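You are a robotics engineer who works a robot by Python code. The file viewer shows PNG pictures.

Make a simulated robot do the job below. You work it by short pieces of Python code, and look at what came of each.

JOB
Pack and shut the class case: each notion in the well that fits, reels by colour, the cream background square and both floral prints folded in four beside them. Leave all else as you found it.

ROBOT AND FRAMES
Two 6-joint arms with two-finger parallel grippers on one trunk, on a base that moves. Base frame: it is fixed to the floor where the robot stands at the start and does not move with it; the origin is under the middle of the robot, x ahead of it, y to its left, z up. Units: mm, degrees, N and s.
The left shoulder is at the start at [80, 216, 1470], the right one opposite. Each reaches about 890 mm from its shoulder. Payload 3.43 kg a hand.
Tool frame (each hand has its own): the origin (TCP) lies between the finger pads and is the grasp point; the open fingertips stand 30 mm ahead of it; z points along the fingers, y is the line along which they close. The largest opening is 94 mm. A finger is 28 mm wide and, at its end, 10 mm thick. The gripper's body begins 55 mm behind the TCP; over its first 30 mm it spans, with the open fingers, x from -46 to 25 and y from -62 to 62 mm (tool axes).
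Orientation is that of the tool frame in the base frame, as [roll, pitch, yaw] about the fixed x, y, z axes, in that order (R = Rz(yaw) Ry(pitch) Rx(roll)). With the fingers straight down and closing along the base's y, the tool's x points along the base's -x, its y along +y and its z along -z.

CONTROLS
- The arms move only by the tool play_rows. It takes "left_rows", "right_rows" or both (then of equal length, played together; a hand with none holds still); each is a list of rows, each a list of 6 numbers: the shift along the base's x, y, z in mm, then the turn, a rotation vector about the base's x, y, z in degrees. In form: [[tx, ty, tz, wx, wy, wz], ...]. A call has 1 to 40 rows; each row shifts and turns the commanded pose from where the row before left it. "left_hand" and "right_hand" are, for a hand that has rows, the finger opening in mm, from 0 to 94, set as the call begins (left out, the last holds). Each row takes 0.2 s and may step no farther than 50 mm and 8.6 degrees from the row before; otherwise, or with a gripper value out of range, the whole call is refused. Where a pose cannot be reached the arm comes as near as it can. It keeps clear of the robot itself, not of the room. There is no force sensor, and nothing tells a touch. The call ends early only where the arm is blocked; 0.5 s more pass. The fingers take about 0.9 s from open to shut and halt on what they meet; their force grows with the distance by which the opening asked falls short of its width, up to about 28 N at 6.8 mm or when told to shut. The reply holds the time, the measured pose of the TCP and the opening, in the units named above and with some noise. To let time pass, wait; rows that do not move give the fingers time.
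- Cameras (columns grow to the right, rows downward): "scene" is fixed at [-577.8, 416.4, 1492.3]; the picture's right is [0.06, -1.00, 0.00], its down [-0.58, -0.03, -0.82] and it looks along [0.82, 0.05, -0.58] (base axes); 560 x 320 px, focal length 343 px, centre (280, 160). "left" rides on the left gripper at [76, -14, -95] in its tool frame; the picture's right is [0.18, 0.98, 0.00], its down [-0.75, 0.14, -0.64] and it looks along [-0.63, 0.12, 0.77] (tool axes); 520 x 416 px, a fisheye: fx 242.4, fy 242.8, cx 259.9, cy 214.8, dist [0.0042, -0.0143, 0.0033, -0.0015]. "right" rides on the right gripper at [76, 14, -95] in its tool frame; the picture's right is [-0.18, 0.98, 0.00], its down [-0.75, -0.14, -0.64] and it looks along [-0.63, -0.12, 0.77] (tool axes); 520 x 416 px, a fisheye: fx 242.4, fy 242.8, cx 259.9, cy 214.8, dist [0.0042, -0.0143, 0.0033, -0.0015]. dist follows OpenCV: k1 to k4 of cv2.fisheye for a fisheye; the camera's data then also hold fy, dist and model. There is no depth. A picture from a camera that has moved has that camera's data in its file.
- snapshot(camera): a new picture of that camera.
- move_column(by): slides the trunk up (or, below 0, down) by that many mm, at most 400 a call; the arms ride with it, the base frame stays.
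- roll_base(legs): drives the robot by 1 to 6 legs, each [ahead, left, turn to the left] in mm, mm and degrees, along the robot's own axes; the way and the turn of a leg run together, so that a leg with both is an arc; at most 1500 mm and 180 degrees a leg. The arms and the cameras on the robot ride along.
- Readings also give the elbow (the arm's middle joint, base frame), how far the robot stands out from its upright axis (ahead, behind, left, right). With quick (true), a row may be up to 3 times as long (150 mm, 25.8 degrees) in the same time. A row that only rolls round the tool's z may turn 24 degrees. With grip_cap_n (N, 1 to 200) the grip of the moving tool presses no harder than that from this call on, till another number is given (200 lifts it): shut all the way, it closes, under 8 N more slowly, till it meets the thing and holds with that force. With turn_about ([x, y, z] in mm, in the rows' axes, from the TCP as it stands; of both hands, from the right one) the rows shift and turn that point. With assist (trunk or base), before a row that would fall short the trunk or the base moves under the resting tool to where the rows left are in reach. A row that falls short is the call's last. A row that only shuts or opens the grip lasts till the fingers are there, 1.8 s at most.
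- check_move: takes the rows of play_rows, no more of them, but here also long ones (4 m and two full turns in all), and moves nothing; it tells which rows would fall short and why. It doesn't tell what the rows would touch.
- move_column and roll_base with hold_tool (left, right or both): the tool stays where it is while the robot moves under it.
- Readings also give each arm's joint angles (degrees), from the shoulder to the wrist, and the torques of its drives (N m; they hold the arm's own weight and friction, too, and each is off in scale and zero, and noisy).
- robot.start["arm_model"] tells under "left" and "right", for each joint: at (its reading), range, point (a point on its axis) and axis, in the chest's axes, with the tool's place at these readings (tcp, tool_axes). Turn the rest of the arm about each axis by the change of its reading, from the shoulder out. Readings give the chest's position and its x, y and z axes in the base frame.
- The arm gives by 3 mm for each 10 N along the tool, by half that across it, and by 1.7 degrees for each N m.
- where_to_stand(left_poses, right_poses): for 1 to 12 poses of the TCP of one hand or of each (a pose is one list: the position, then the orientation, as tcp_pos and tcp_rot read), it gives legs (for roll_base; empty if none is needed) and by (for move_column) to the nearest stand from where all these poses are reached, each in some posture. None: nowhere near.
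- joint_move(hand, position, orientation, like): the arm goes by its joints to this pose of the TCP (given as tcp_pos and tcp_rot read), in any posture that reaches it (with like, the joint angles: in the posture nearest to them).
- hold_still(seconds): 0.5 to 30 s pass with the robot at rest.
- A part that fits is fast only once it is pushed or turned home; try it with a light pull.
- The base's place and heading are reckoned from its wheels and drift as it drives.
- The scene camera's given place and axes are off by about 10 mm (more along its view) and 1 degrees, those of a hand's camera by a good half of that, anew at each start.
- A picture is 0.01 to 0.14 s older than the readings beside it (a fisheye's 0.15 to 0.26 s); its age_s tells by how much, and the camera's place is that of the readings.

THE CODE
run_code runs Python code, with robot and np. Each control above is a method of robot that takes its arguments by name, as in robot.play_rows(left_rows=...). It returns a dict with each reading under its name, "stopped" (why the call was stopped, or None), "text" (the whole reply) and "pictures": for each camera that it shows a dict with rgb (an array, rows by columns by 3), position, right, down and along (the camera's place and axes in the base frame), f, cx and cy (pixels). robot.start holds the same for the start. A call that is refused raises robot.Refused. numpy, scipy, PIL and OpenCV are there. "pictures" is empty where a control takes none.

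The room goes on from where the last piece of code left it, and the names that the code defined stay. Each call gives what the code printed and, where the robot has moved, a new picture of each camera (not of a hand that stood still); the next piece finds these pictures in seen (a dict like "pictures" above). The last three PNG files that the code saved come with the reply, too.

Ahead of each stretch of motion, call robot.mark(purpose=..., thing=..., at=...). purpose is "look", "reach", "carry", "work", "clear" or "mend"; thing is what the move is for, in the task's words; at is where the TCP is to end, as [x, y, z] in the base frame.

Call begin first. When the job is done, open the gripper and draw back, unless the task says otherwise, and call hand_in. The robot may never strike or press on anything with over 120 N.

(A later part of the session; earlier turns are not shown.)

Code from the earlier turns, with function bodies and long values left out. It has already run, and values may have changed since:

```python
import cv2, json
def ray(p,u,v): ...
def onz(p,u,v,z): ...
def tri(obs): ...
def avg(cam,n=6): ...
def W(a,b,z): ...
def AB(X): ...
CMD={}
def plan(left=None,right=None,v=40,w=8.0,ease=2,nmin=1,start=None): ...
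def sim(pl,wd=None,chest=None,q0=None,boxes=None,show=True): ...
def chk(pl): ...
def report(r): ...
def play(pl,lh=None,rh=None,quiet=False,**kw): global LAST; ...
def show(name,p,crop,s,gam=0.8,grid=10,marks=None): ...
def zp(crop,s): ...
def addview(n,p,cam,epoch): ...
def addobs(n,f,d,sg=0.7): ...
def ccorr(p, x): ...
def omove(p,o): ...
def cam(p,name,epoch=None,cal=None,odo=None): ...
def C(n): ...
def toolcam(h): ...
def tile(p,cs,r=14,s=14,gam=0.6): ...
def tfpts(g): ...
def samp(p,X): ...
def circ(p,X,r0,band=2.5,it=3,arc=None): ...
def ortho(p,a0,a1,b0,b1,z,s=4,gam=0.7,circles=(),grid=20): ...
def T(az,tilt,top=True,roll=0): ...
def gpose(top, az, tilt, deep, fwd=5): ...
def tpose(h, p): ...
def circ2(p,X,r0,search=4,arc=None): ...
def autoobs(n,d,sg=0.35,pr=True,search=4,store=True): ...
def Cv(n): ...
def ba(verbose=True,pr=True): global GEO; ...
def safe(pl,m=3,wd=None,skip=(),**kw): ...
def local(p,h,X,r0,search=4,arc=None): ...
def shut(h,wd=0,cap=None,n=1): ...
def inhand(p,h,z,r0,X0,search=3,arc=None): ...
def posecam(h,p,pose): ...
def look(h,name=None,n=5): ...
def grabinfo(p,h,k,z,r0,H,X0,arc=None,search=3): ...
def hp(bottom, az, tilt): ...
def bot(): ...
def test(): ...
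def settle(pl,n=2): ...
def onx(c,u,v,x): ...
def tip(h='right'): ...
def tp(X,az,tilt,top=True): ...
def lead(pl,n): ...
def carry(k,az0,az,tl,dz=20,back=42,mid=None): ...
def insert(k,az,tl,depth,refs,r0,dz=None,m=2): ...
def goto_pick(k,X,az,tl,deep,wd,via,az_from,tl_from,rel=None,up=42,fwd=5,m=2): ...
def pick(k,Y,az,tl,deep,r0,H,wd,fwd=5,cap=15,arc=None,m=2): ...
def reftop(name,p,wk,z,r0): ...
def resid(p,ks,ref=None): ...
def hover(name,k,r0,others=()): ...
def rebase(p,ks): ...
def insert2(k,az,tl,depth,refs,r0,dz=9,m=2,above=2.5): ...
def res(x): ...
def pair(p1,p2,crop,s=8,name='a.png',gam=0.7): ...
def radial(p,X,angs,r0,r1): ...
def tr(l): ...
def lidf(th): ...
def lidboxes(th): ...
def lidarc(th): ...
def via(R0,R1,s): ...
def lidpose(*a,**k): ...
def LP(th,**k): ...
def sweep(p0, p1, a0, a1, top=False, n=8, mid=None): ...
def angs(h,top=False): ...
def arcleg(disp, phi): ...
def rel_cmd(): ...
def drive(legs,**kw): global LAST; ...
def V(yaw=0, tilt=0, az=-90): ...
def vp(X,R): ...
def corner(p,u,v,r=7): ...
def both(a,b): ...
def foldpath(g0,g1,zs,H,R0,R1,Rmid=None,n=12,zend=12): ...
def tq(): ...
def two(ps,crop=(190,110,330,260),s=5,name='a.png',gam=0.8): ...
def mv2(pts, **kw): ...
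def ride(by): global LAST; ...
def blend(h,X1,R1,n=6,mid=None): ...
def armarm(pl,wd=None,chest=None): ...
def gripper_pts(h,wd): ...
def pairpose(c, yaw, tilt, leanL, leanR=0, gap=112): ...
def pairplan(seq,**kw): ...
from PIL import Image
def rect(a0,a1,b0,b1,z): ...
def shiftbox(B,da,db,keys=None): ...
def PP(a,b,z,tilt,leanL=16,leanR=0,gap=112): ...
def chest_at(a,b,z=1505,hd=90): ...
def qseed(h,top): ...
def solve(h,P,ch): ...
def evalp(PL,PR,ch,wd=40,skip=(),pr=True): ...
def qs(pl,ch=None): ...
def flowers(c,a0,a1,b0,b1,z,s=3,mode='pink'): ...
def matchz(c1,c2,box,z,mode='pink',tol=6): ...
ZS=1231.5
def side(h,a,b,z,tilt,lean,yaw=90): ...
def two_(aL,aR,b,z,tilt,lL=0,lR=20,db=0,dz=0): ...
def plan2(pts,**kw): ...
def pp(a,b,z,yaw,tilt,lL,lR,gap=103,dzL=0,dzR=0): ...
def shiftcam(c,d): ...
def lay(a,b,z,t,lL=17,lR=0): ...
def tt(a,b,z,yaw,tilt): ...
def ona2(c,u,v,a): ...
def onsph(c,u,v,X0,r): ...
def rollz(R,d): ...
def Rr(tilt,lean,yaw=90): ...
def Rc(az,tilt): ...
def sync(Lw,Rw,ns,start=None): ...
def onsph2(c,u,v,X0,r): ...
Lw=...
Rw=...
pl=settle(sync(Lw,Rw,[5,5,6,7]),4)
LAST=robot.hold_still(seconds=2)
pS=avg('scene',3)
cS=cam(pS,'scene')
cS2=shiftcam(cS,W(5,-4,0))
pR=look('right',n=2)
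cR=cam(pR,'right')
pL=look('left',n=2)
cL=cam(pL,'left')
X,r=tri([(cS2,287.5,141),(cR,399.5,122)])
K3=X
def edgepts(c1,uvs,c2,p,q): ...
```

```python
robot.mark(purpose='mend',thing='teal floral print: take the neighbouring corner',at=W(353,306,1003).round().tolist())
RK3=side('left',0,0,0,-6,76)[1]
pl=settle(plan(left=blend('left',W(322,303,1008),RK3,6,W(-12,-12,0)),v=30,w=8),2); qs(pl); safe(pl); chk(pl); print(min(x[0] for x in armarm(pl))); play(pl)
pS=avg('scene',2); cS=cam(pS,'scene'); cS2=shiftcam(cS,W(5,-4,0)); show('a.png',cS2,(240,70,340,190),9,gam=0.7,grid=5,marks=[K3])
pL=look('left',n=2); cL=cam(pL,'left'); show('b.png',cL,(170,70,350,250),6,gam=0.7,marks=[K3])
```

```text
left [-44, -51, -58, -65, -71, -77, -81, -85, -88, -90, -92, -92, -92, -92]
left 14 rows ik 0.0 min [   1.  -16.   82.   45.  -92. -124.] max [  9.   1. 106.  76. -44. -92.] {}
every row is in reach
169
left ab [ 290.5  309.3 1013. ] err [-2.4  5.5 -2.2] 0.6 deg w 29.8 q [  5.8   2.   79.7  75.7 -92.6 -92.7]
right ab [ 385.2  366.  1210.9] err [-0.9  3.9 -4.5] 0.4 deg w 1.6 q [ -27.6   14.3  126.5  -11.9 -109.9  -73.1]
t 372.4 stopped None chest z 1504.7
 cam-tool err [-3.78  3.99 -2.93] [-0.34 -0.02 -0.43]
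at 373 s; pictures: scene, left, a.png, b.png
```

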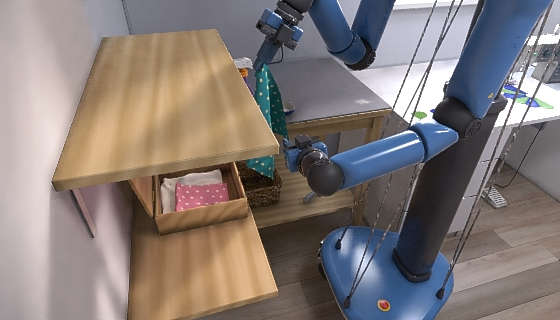

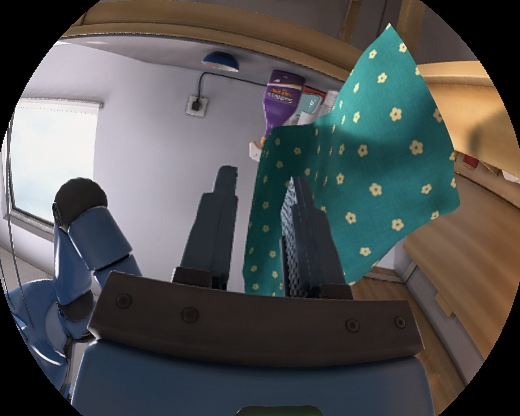

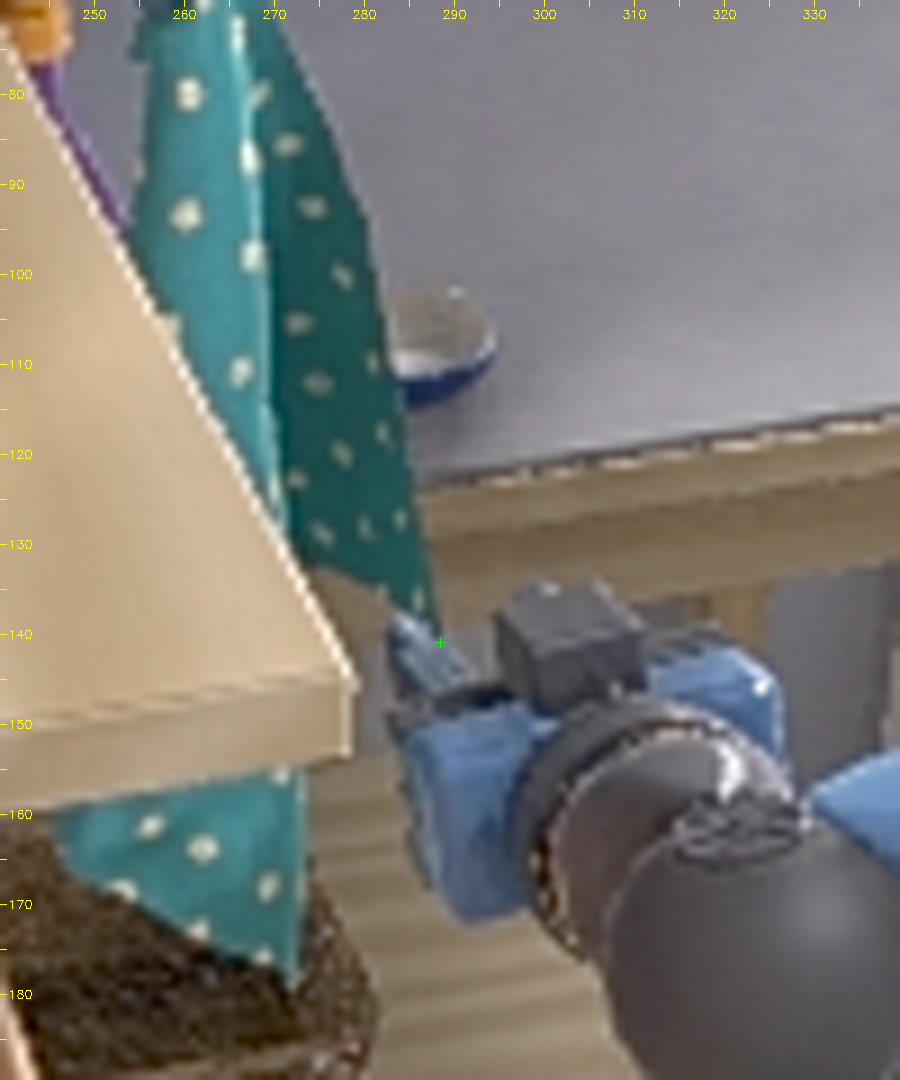

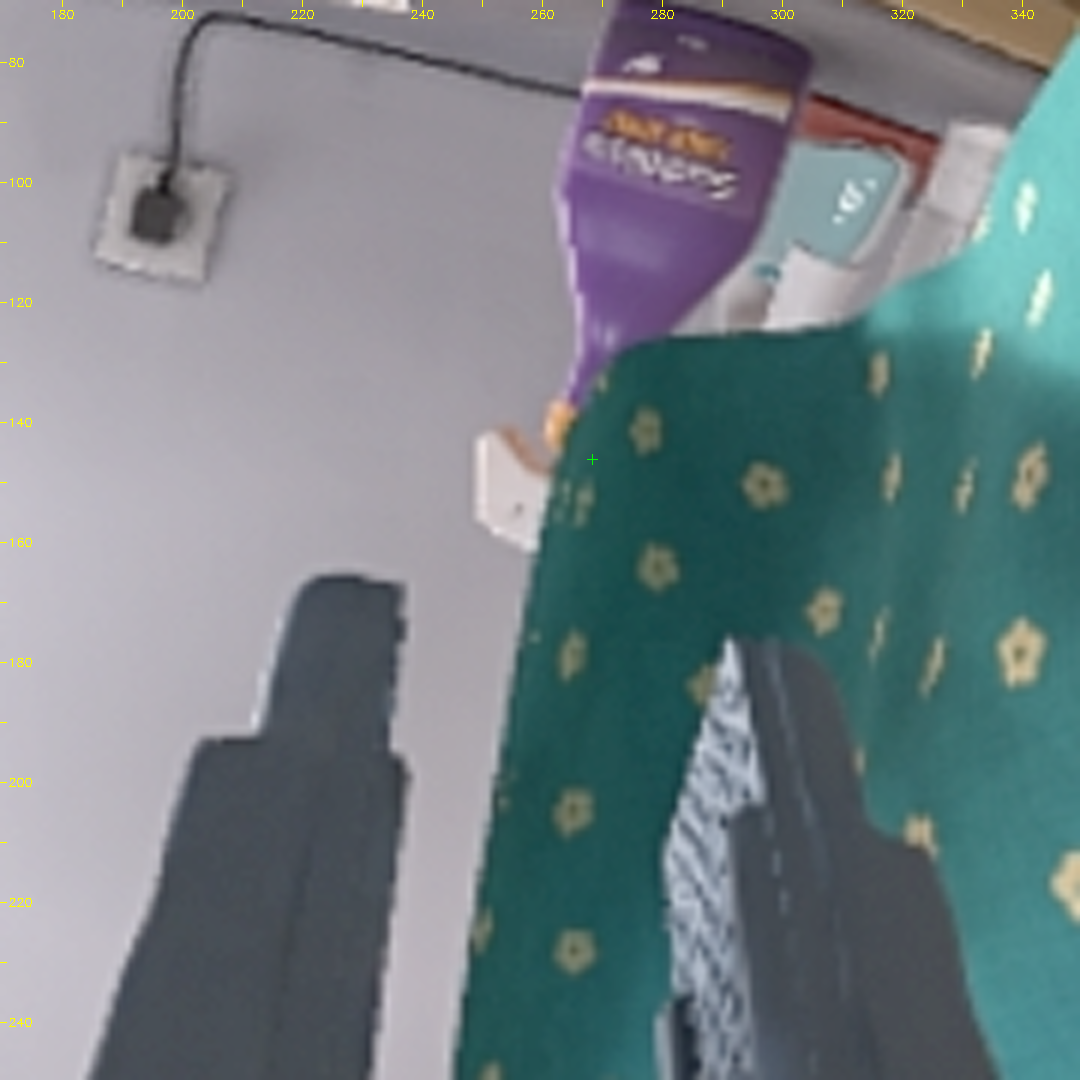

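```python
X,r=tri([(cS2,287.5,141),(cL,262,147),(cR,399.5,122)]); print('K3',AB(X),r)
X2,r=tri([(cL,262,147),(cR,399.5,122)]); print('K3',AB(X2),r)
XK=W(AB(X2)[0]+24,AB(X2)[1]+2,AB(X2)[2]+7); print(AB(XK))
pl=settle(plan(left=[vp(XK-36*RK3[:,2],RK3),vp(XK,RK3)],v=14),2); play(safe(pl))
pR=look('right',n=2); cR=cam(pR,'right'); show('c.png',cR,(330,40,460,190),7,gam=0.6,grid=5,marks=[XK])
pL=look('left',n=2); cL=cam(pL,'left'); show('b.png',cL,(190,110,330,260),7,gam=0.6)
```

```text
K3 [358.3 302.7 987.6] [4.1, 2.8, 1.4]
K3 [358.  300.8 988.6] [0.7, 0.7]
[382.  302.8 995.6]
left 9 rows ik 0.0 min [ -4.   1.  78.  76. -91. -92.] max [  5.   2.  82.  77. -82. -92.] {}
left ab [350.5 309.  999.5] err [-2.5  5.5 -3.3] 0.4 deg w 29.8 q [ -3.9   2.9  76.2  77.2 -82.8 -93. ]
right ab [ 385.1  366.2 1210.9] err [-0.9  4.1 -4.5] 0.4 deg w 1.6 q [ -27.6   14.3  126.5  -11.9 -109.9  -73.1]
t 374.5 stopped None chest z 1504.7
 cam-tool err [-1.73  5.03 -4.81] [ 0.12 -0.23  0.06]
 cam-tool err [-2.72  4.37 -3.9 ] [-0.23 -0.04 -0.31]
at 375 s; pictures: scene, left, c.png, b.png
```

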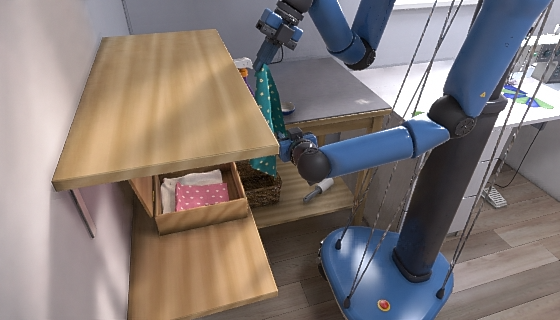

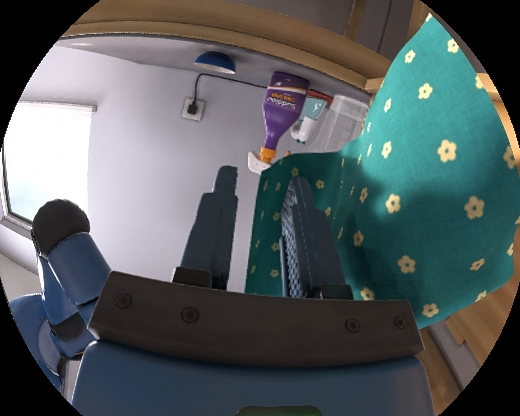

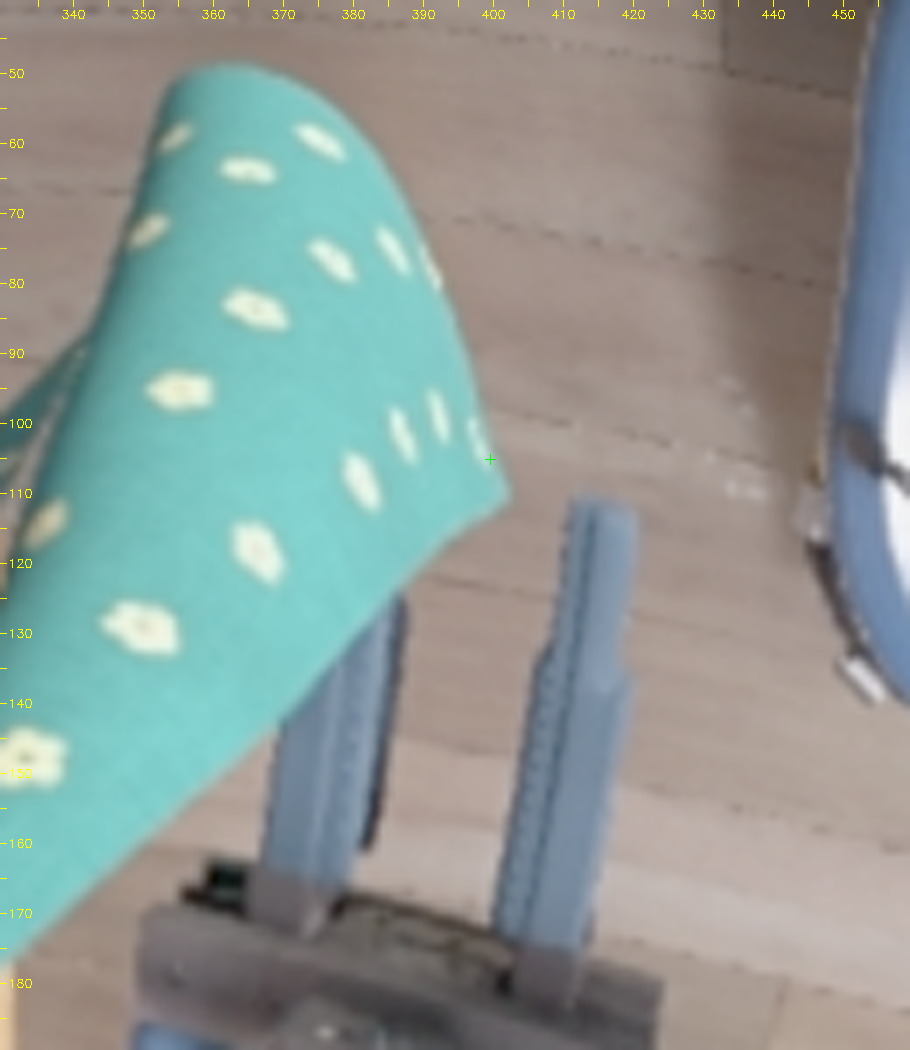

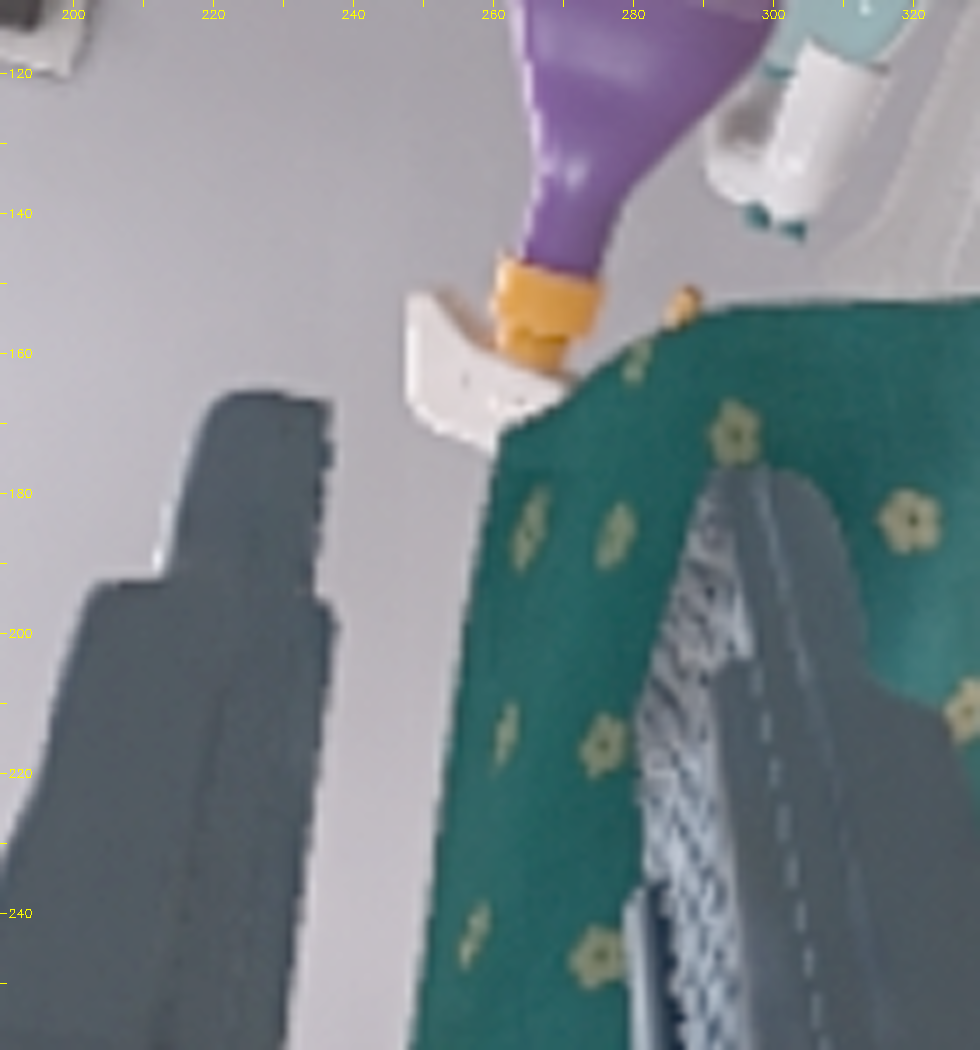

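```python
ims=[]
for i in range(4):
    p=robot.snapshot(camera='right')['pictures']['right']; ims.append(cv2.resize(np.ascontiguousarray(p['rgb'][40:190,290:440]),None,fx=3,fy=3,interpolation=cv2.INTER_CUBIC))
Image.fromarray(np.hstack(ims)).save('c.png')
pL=look('left',n=1); cL=cam(pL,'left'); show('b.png',cL,(200,0,520,330),3.5,gam=0.6)
X2,r=tri([(cL,261,171),(cR,402.5,110)]); print('K3',AB(X2),r)
```

```text
cam-tool err [-2.72  4.37 -3.9 ] [-0.23 -0.04 -0.31]
K3 [372.  298.7 981.6] [0.1, 0.1]
at 375 s; pictures: c.png, b.png
```

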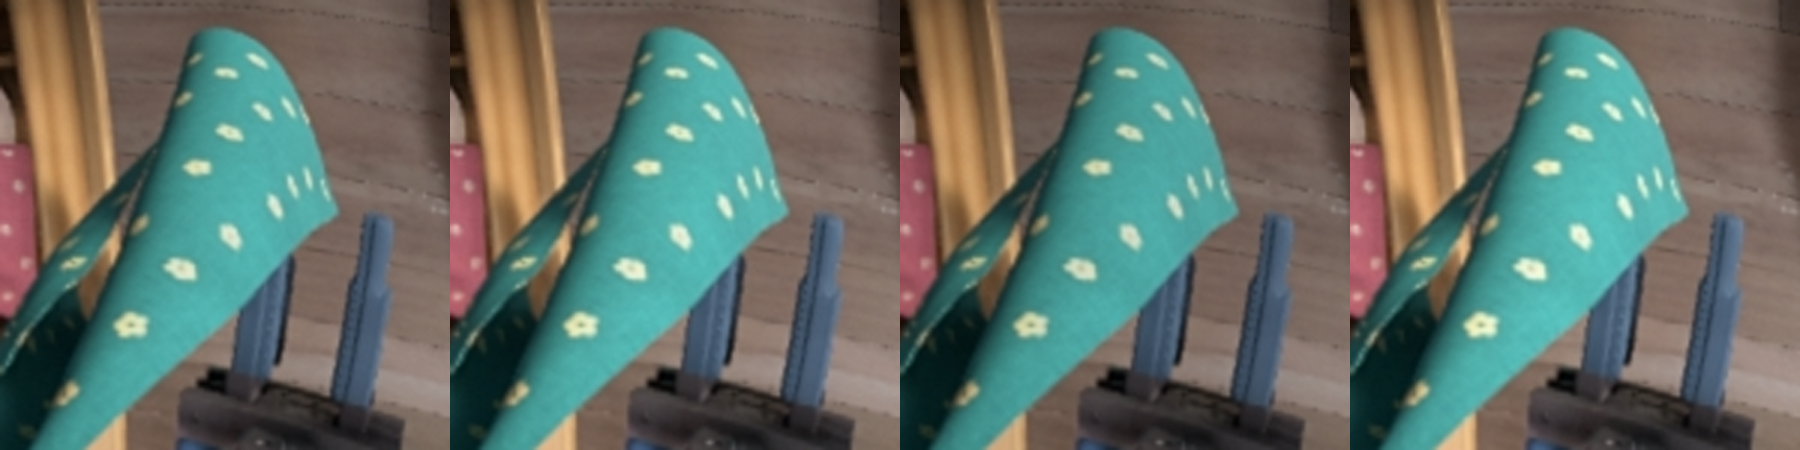

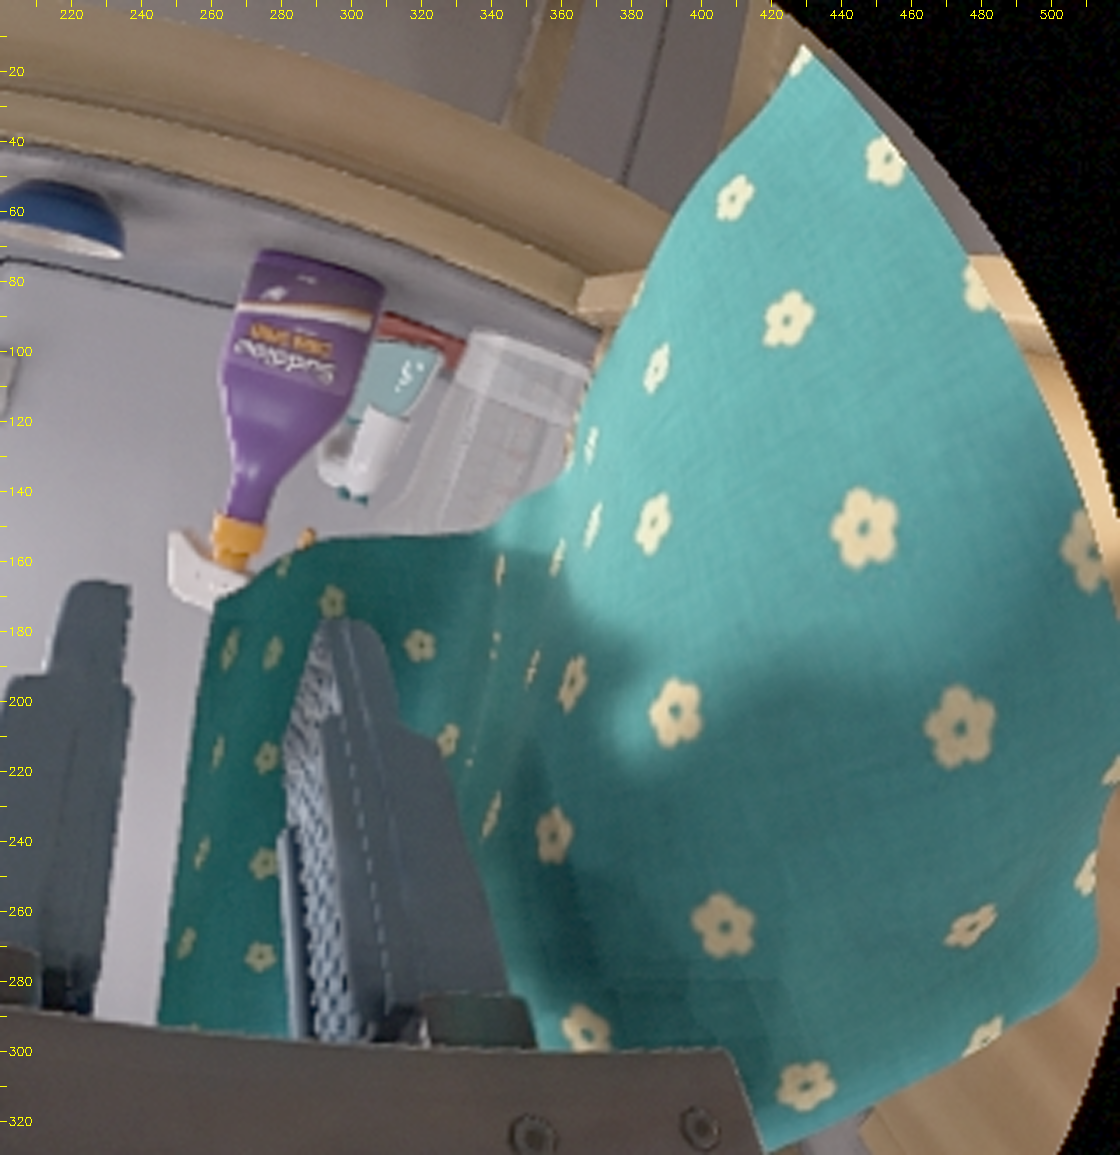

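```python
RK3=side('left',0,0,0,-8,76,100)[1]; XK=W(395,305,990)
pl=settle(plan(left=[vp(XK,RK3)],v=7,w=4),2); play(safe(pl),lh=20)
pR=look('right',n=2); cR=cam(pR,'right'); show('c.png',cR,(330,40,460,190),7,gam=0.6,grid=5,marks=[XK])
pL=look('left',n=2); cL=cam(pL,'left'); show('b.png',cL,(190,110,330,260),7,gam=0.6)
```

```text
left 7 rows ik 0.0 min [ -8.  -3.  79.  77. -81. -92.] max [ -5.   1.  83.  79. -69. -88.] {}
left ab [364.1 304.1 994.7] err [-2.   3.1 -2.5] 0.3 deg w 20.0 q [ -7.3  -2.5  81.3  79.2 -70.1 -88.7]
right ab [ 385.2  366.1 1210.9] err [-0.8  4.  -4.5] 0.4 deg w 1.6 q [ -27.6   14.3  126.5  -11.9 -109.9  -73.1]
t 376.0 stopped None chest z 1504.7
 cam-tool err [-1.65  4.99 -4.81] [ 0.12 -0.23  0.06]
 cam-tool err [-2.44  3.3  -4.14] [-0.04 -0.12 -0.12]
at 376 s; pictures: scene, left, c.png, b.png
```

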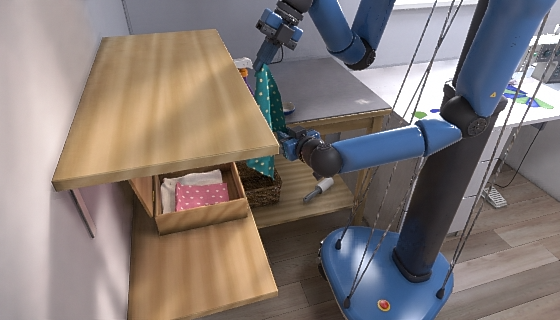

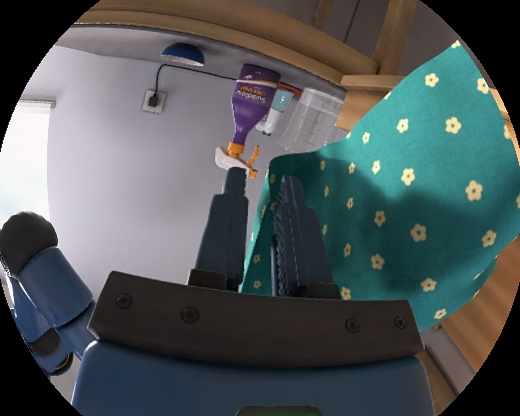

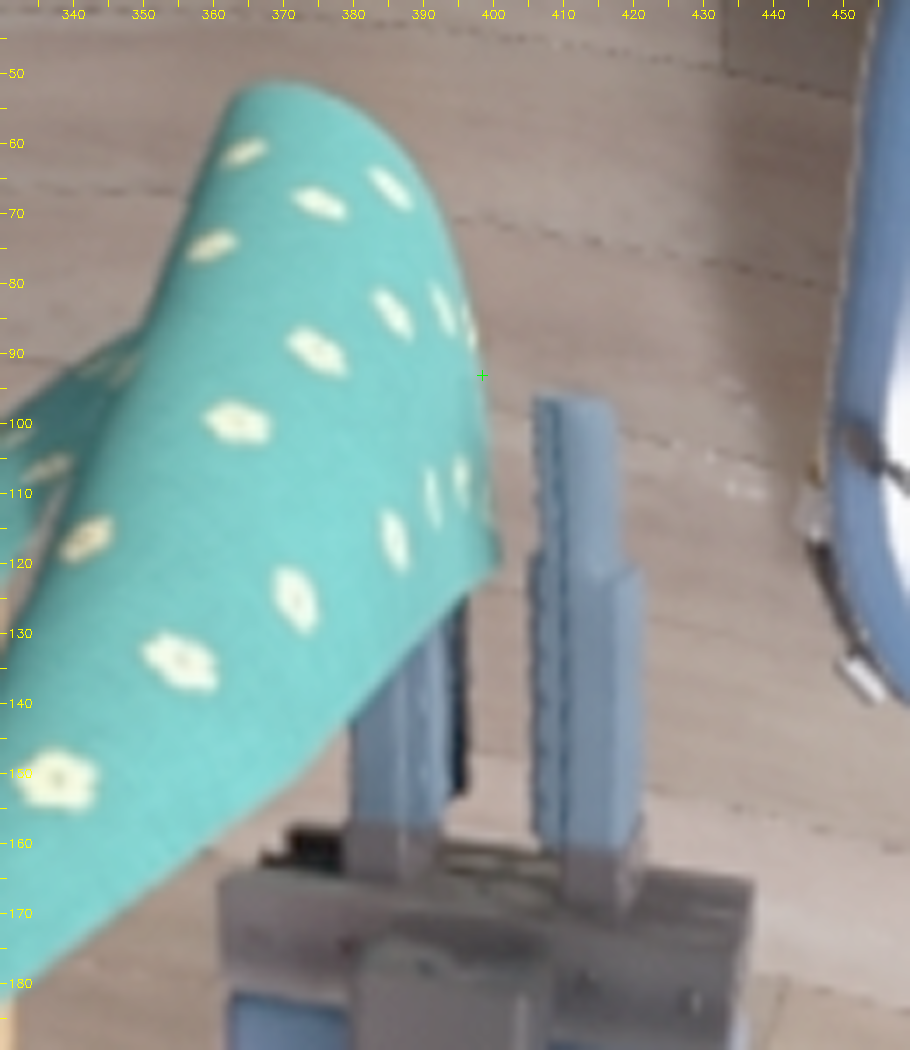

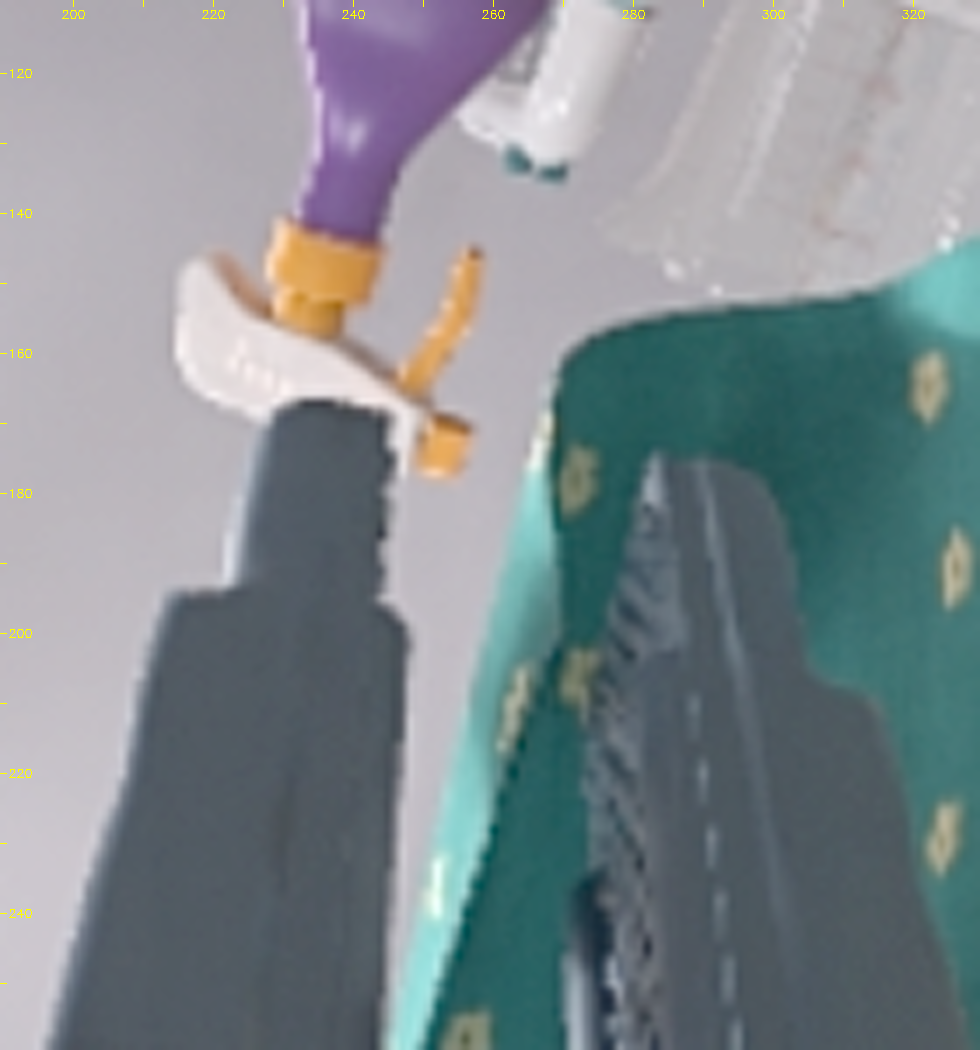

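```python
shut('left',n=2); print(LAST['left_width'])
robot.mark(purpose='mend',thing='teal floral print: spread it by two corners',at=W(490,385,1215).round().tolist())
Lw=[side('left',335,335,1020,6,55),side('left',280,365,1100,22,26),side('left',256,385,1190,36,-4)]
Rw=[side('right',420,380,1192,33,0),side('right',465,383,1194,35,-2),side('right',500,385,1196,36,-5)]
pl=settle(sync(Lw,Rw,[5,6,6]),2); qs(pl); print([x[0] for x in armarm(pl)]); safe(pl); chk(pl)
print([round(np.linalg.norm(a[0]+10*a[1][:,2]-13*a[1][:,0]-(b[0]+10*b[1][:,2]-13*b[1][:,0]))) for a,b in zip([CMD['left']]+pl['left'],[CMD['right']]+pl['right'])])
```

```text
5.6
left [-70, -72, -75, -79, -83, -87, -88, -89, -91, -93, -96, -98, -100, -102, -104, -106, -108, -109, -109, -109, -109]
right [-111, -111, -111, -111, -111, -111, -111, -110, -110, -110, -109, -109, -109, -109, -108, -108, -108, -108, -108, -108, -108]
[150, 147, 143, 140, 138, 138, 140, 144, 147, 145, 144, 143, 142, 141, 141, 140, 133, 124, 121, 121, 121]
left 21 rows ik 0.0 min [ -27.   -3.   83.  -22. -109.  -88.] max [ -2.  11. 130.  78. -70. -71.] {}
right 21 rows ik 0.0 min [ -27.   10.  128.  -12. -111.  -85.] max [ -14.   14.  133.  -11. -108.  -73.] {}
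every row is in reach
[210, 209, 206, 201, 196, 192, 189, 187, 186, 185, 186, 188, 191, 194, 198, 203, 208, 212, 214, 215, 215, 215]
at 379 s; pictures: scene, left
```

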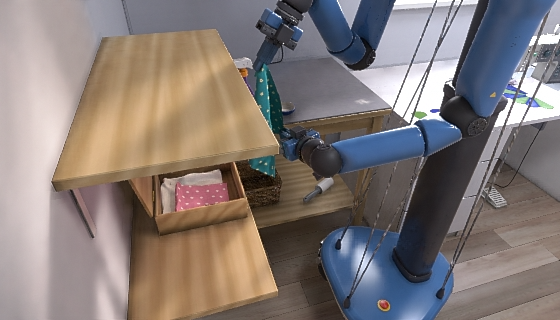

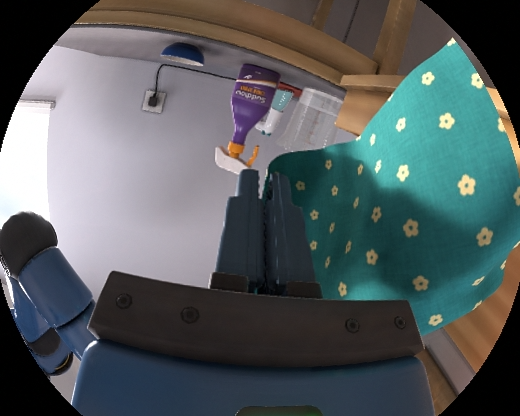

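```python
r=shut('left',n=1); print(LAST['left_width'],r['text'][:400])
```

```text
5.6 time_s: 383.6
left_tcp_pos: [209.4, 425.9, 994.5]
left_tcp_rot: [-149.2, 73.9, -116.5]
left_width: 5.6
left_joint angles: [-7.3, -2.4, 0.0, 81.2, 79.2, -70.1, -88.7]
left_joint torques: [1.11, 10.91, 0.53, 5.82, 0.7, -0.23, 0.23]
left_elbow: [111.9, 25.9, 1138.9]
right_tcp_pos: [203.6, 490.9, 1210.9]
right_tcp_rot: [-147.8, 1.3, 25.0]
right_width: 1.6
right_joint angles: [-27.6, 14.3, 0.0, 126.5,
at 384 s; pictures: scene
```

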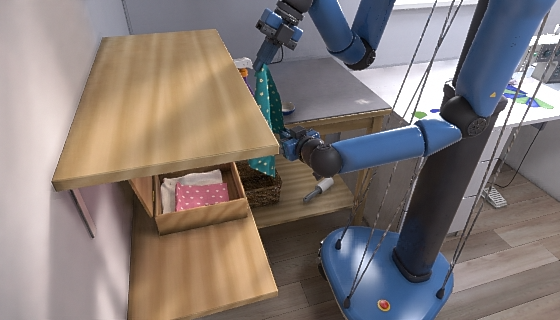

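```python
play(pl)
pS=avg('scene',2); cS=cam(pS,'scene'); cS2=shiftcam(cS,W(5,-4,0)); show('a.png',cS2,(210,30,340,200),6,gam=0.7)
```

```text
left ab [ 254.   372.7 1210.9] err [-4.1  5.3 -3.3] 0.5 deg w 5.6 q [ -25.5   11.   129.5  -20.7 -108.6  -72.5]
right ab [ 496.   372.1 1215. ] err [-1.4  4.7 -5.2] 0.2 deg w 1.6 q [ -13.9    9.8  132.3  -11.8 -107.1  -84.3]
t 392.2 stopped None chest z 1504.7
at 394 s; pictures: scene, right, left, a.png
```

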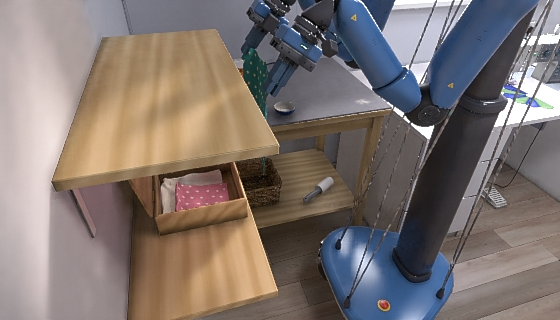

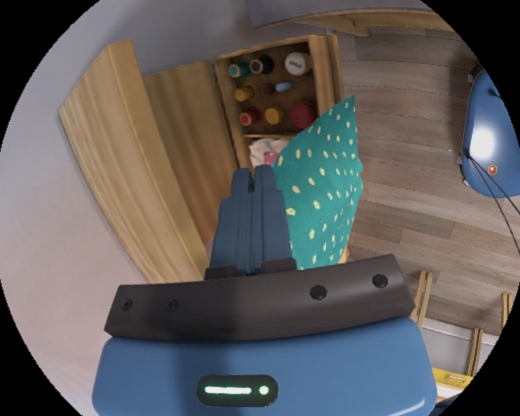

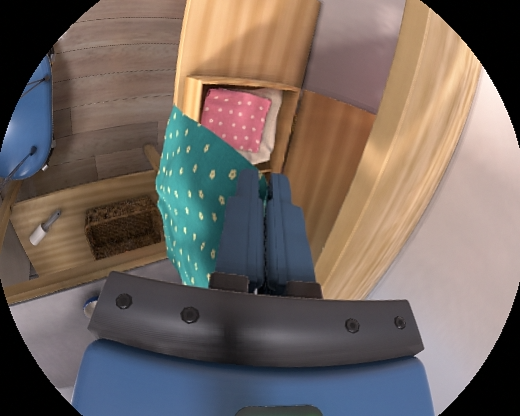

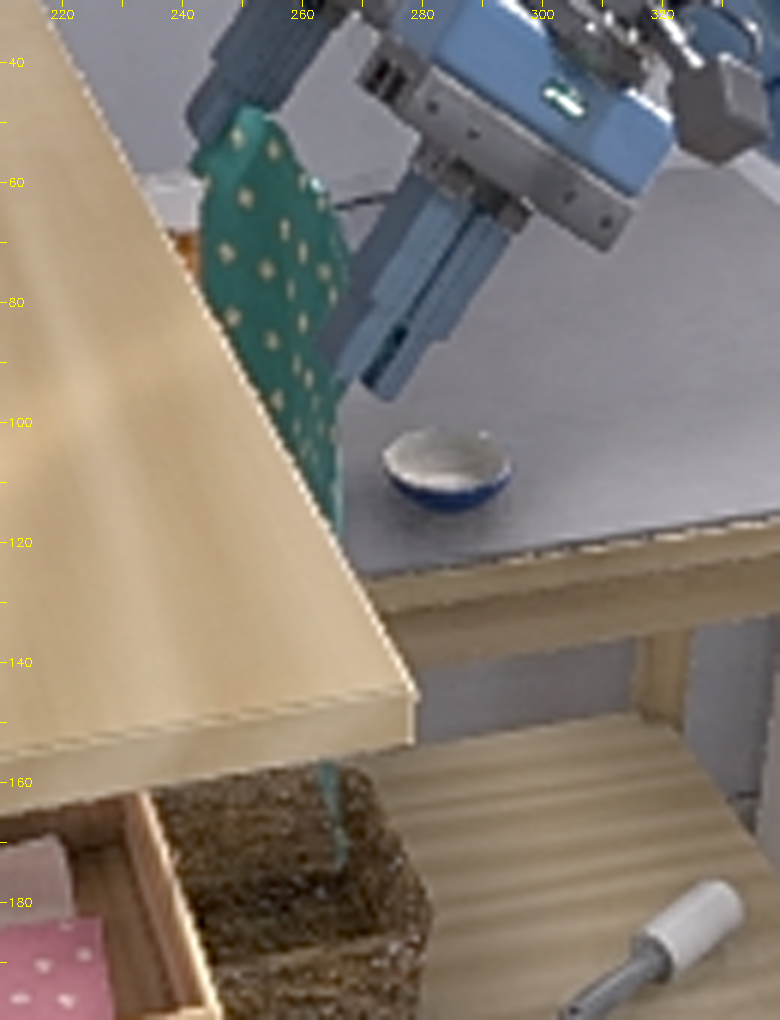

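```python
pR=look('right',n=2); cR=cam(pR,'right'); pL=look('left',n=2); cL=cam(pL,'left')
X,r=tri([(cS2,266.5,175),(cL,174,106)]); print('K1',AB(X),r); print('K2',AB(onz(cR,354.5,96,X[2])),AB(onz(cR,354.5,96,X[2]+8)))
print('left hem',AB(onz(cL,174,106,X[2])))
def sp(a,b,z,tilt,gap=249): return pp(a,b,z,90,tilt,-4,-5,gap,0,4)
pts=[sp(400,395,1275,52),sp(440,440,1340,58),sp(460,500,1345,55),sp(462,570,1315,50),sp(462,640,1278,45),sp(462,692,ZS+24,42)]
pl=settle(plan2(pts,v=24,w=6),2); qs(pl); safe(pl); chk(pl)
show('b.png',cL,(140,90,320,300),5,gam=0.6); show('c.png',cR,(210,80,390,290),5,gam=0.6)
```

```text
cam-tool err [-1.91  4.16 -4.97] [-0.13  0.09 -0.02]
 cam-tool err [-2.34  4.29 -3.88] [-0.27 -0.35 -0.1 ]
K1 [251.2 400.3 972. ] [3.4, 3.4]
K2 [515.  386.5 972. ] [516.4 384.2 980. ]
left hem [253.2 403.4 972. ]
left [-109, -108, -106, -105, -104, -103, -103, -102, -101, -101, -100, -98, -96, -94, -92, -90, -87, -84, -80, -77, -76, -76, -76]
right [-108, -106, -105, -103, -102, -103, -103, -103, -102, -102, -101, -99, -97, -95, -92, -90, -87, -85, -81, -79, -78, -78, -78]
left 23 rows ik 0.0 min [ -35.   11.   58.  -36. -109.  -75.] max [-20.  56. 136. -20. -76. -67.] {}
right 23 rows ik 0.0 min [ -14.   10.   68.  -12. -108.  -93.] max [  1.  51. 143.  -2. -78. -85.] {}
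every row is in reach
at 395 s; pictures: scene, b.png, c.png
```

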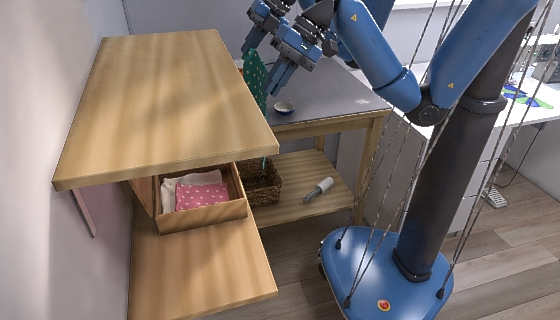

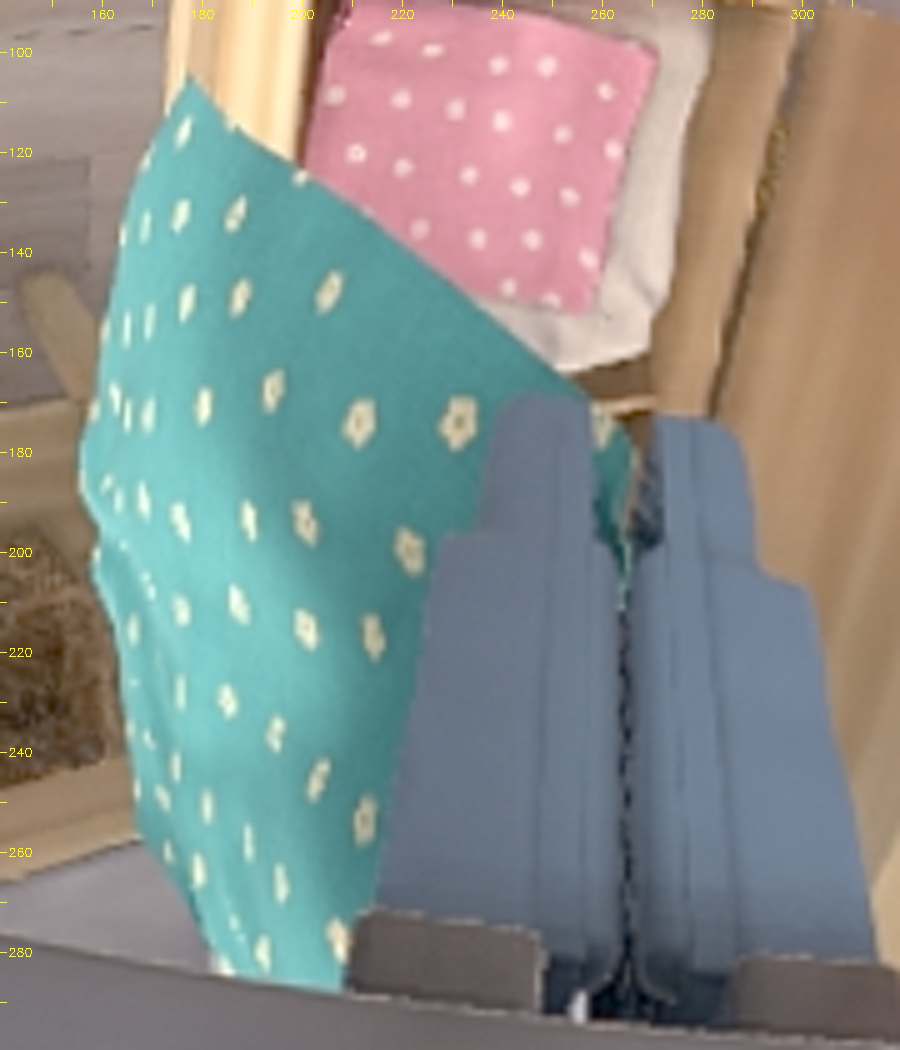

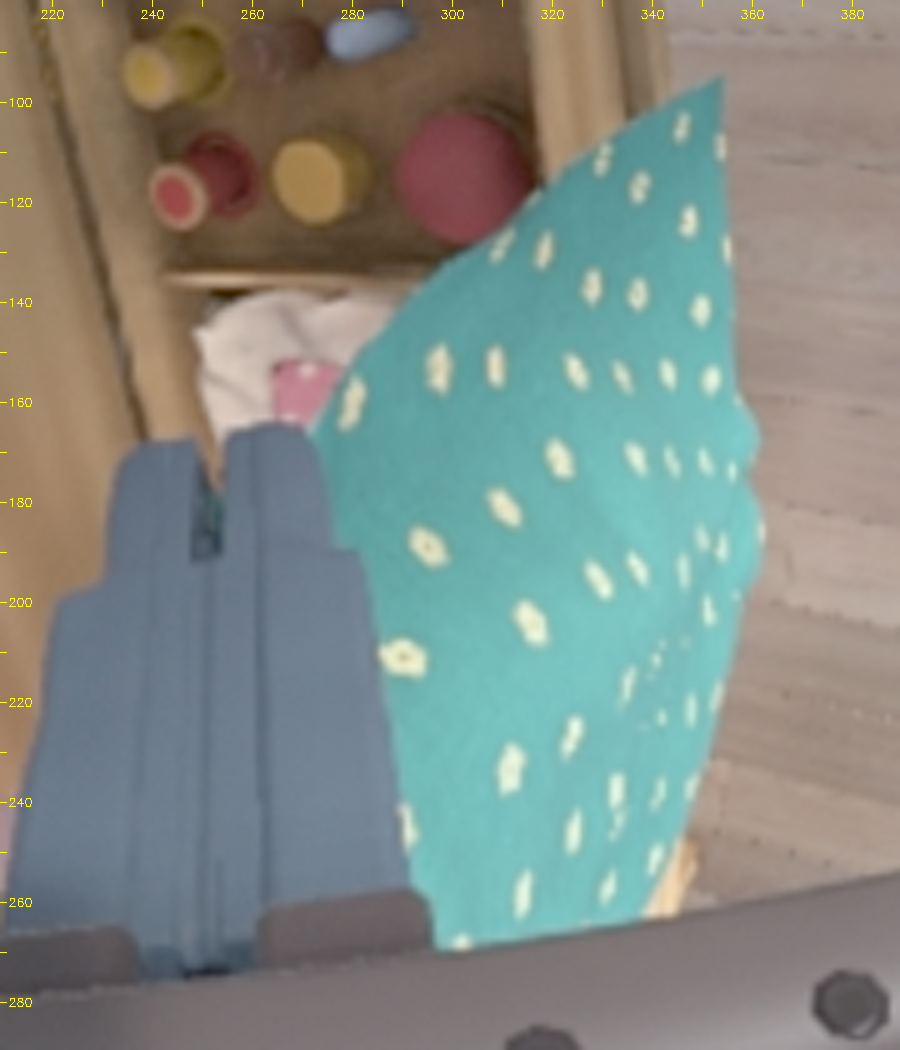

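```python
robot.mark(purpose='mend',thing='teal floral print: lay it flat again',at=W(578,672,1282).round().tolist())
pts=[sp(400,395,1275,52),sp(438,440,1340,58),sp(455,500,1345,55),sp(456,570,1315,50),sp(456,640,1278,45),sp(456,692,ZS+24,42)]
play(settle(safe(plan2(pts,v=22,w=6)),2))
pS=avg('scene',3); cS=cam(pS,'scene'); cS2=shiftcam(cS,W(5,-4,0)); show('a.png',cS2,(80,0,260,100),8,gam=0.8)
pR=look('right',n=2); cR=cam(pR,'right'); pL=look('left',n=2); cL=cam(pL,'left')
o1=ortho(cL,290,630,430,750,1233,s=1.8,gam=1); o2=ortho(cR,290,630,430,750,1233,s=1.8,gam=1); o3=ortho(cS2,290,630,430,750,1232,s=1.8,gam=1)
Image.fromarray(np.hstack([o1,o2,o3])).save('b.png')
```

```text
left 23 rows ik 0.0 min [ -35.   11.   59.  -36. -109.  -75.] max [-20.  56. 136. -19. -77. -68.] {}
right 23 rows ik 0.0 min [ -14.   10.   69.  -12. -108.  -92.] max [  0.  51. 143.  -3. -78. -85.] {}
left ab [ 329.1  676.8 1274.7] err [-4.5  4.8 -3. ] 0.3 deg w 5.7 q [-19.1  56.3  57.2 -18.7 -75.4 -68. ]
right ab [ 576.8  676.4 1276.6] err [-1.1  4.4 -5.1] 0.5 deg w 1.6 q [ -1.   51.4  67.3  -3.7 -76.2 -90.6]
t 400.3 stopped None chest z 1504.7
 cam-tool err [-2.22  4.67 -4.74] [-0.18  0.16  0.17]
 cam-tool err [-3.42  5.25 -2.93] [-0.48 -0.07  0.02]
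at 405 s; pictures: scene, right, left, a.png, b.png
```

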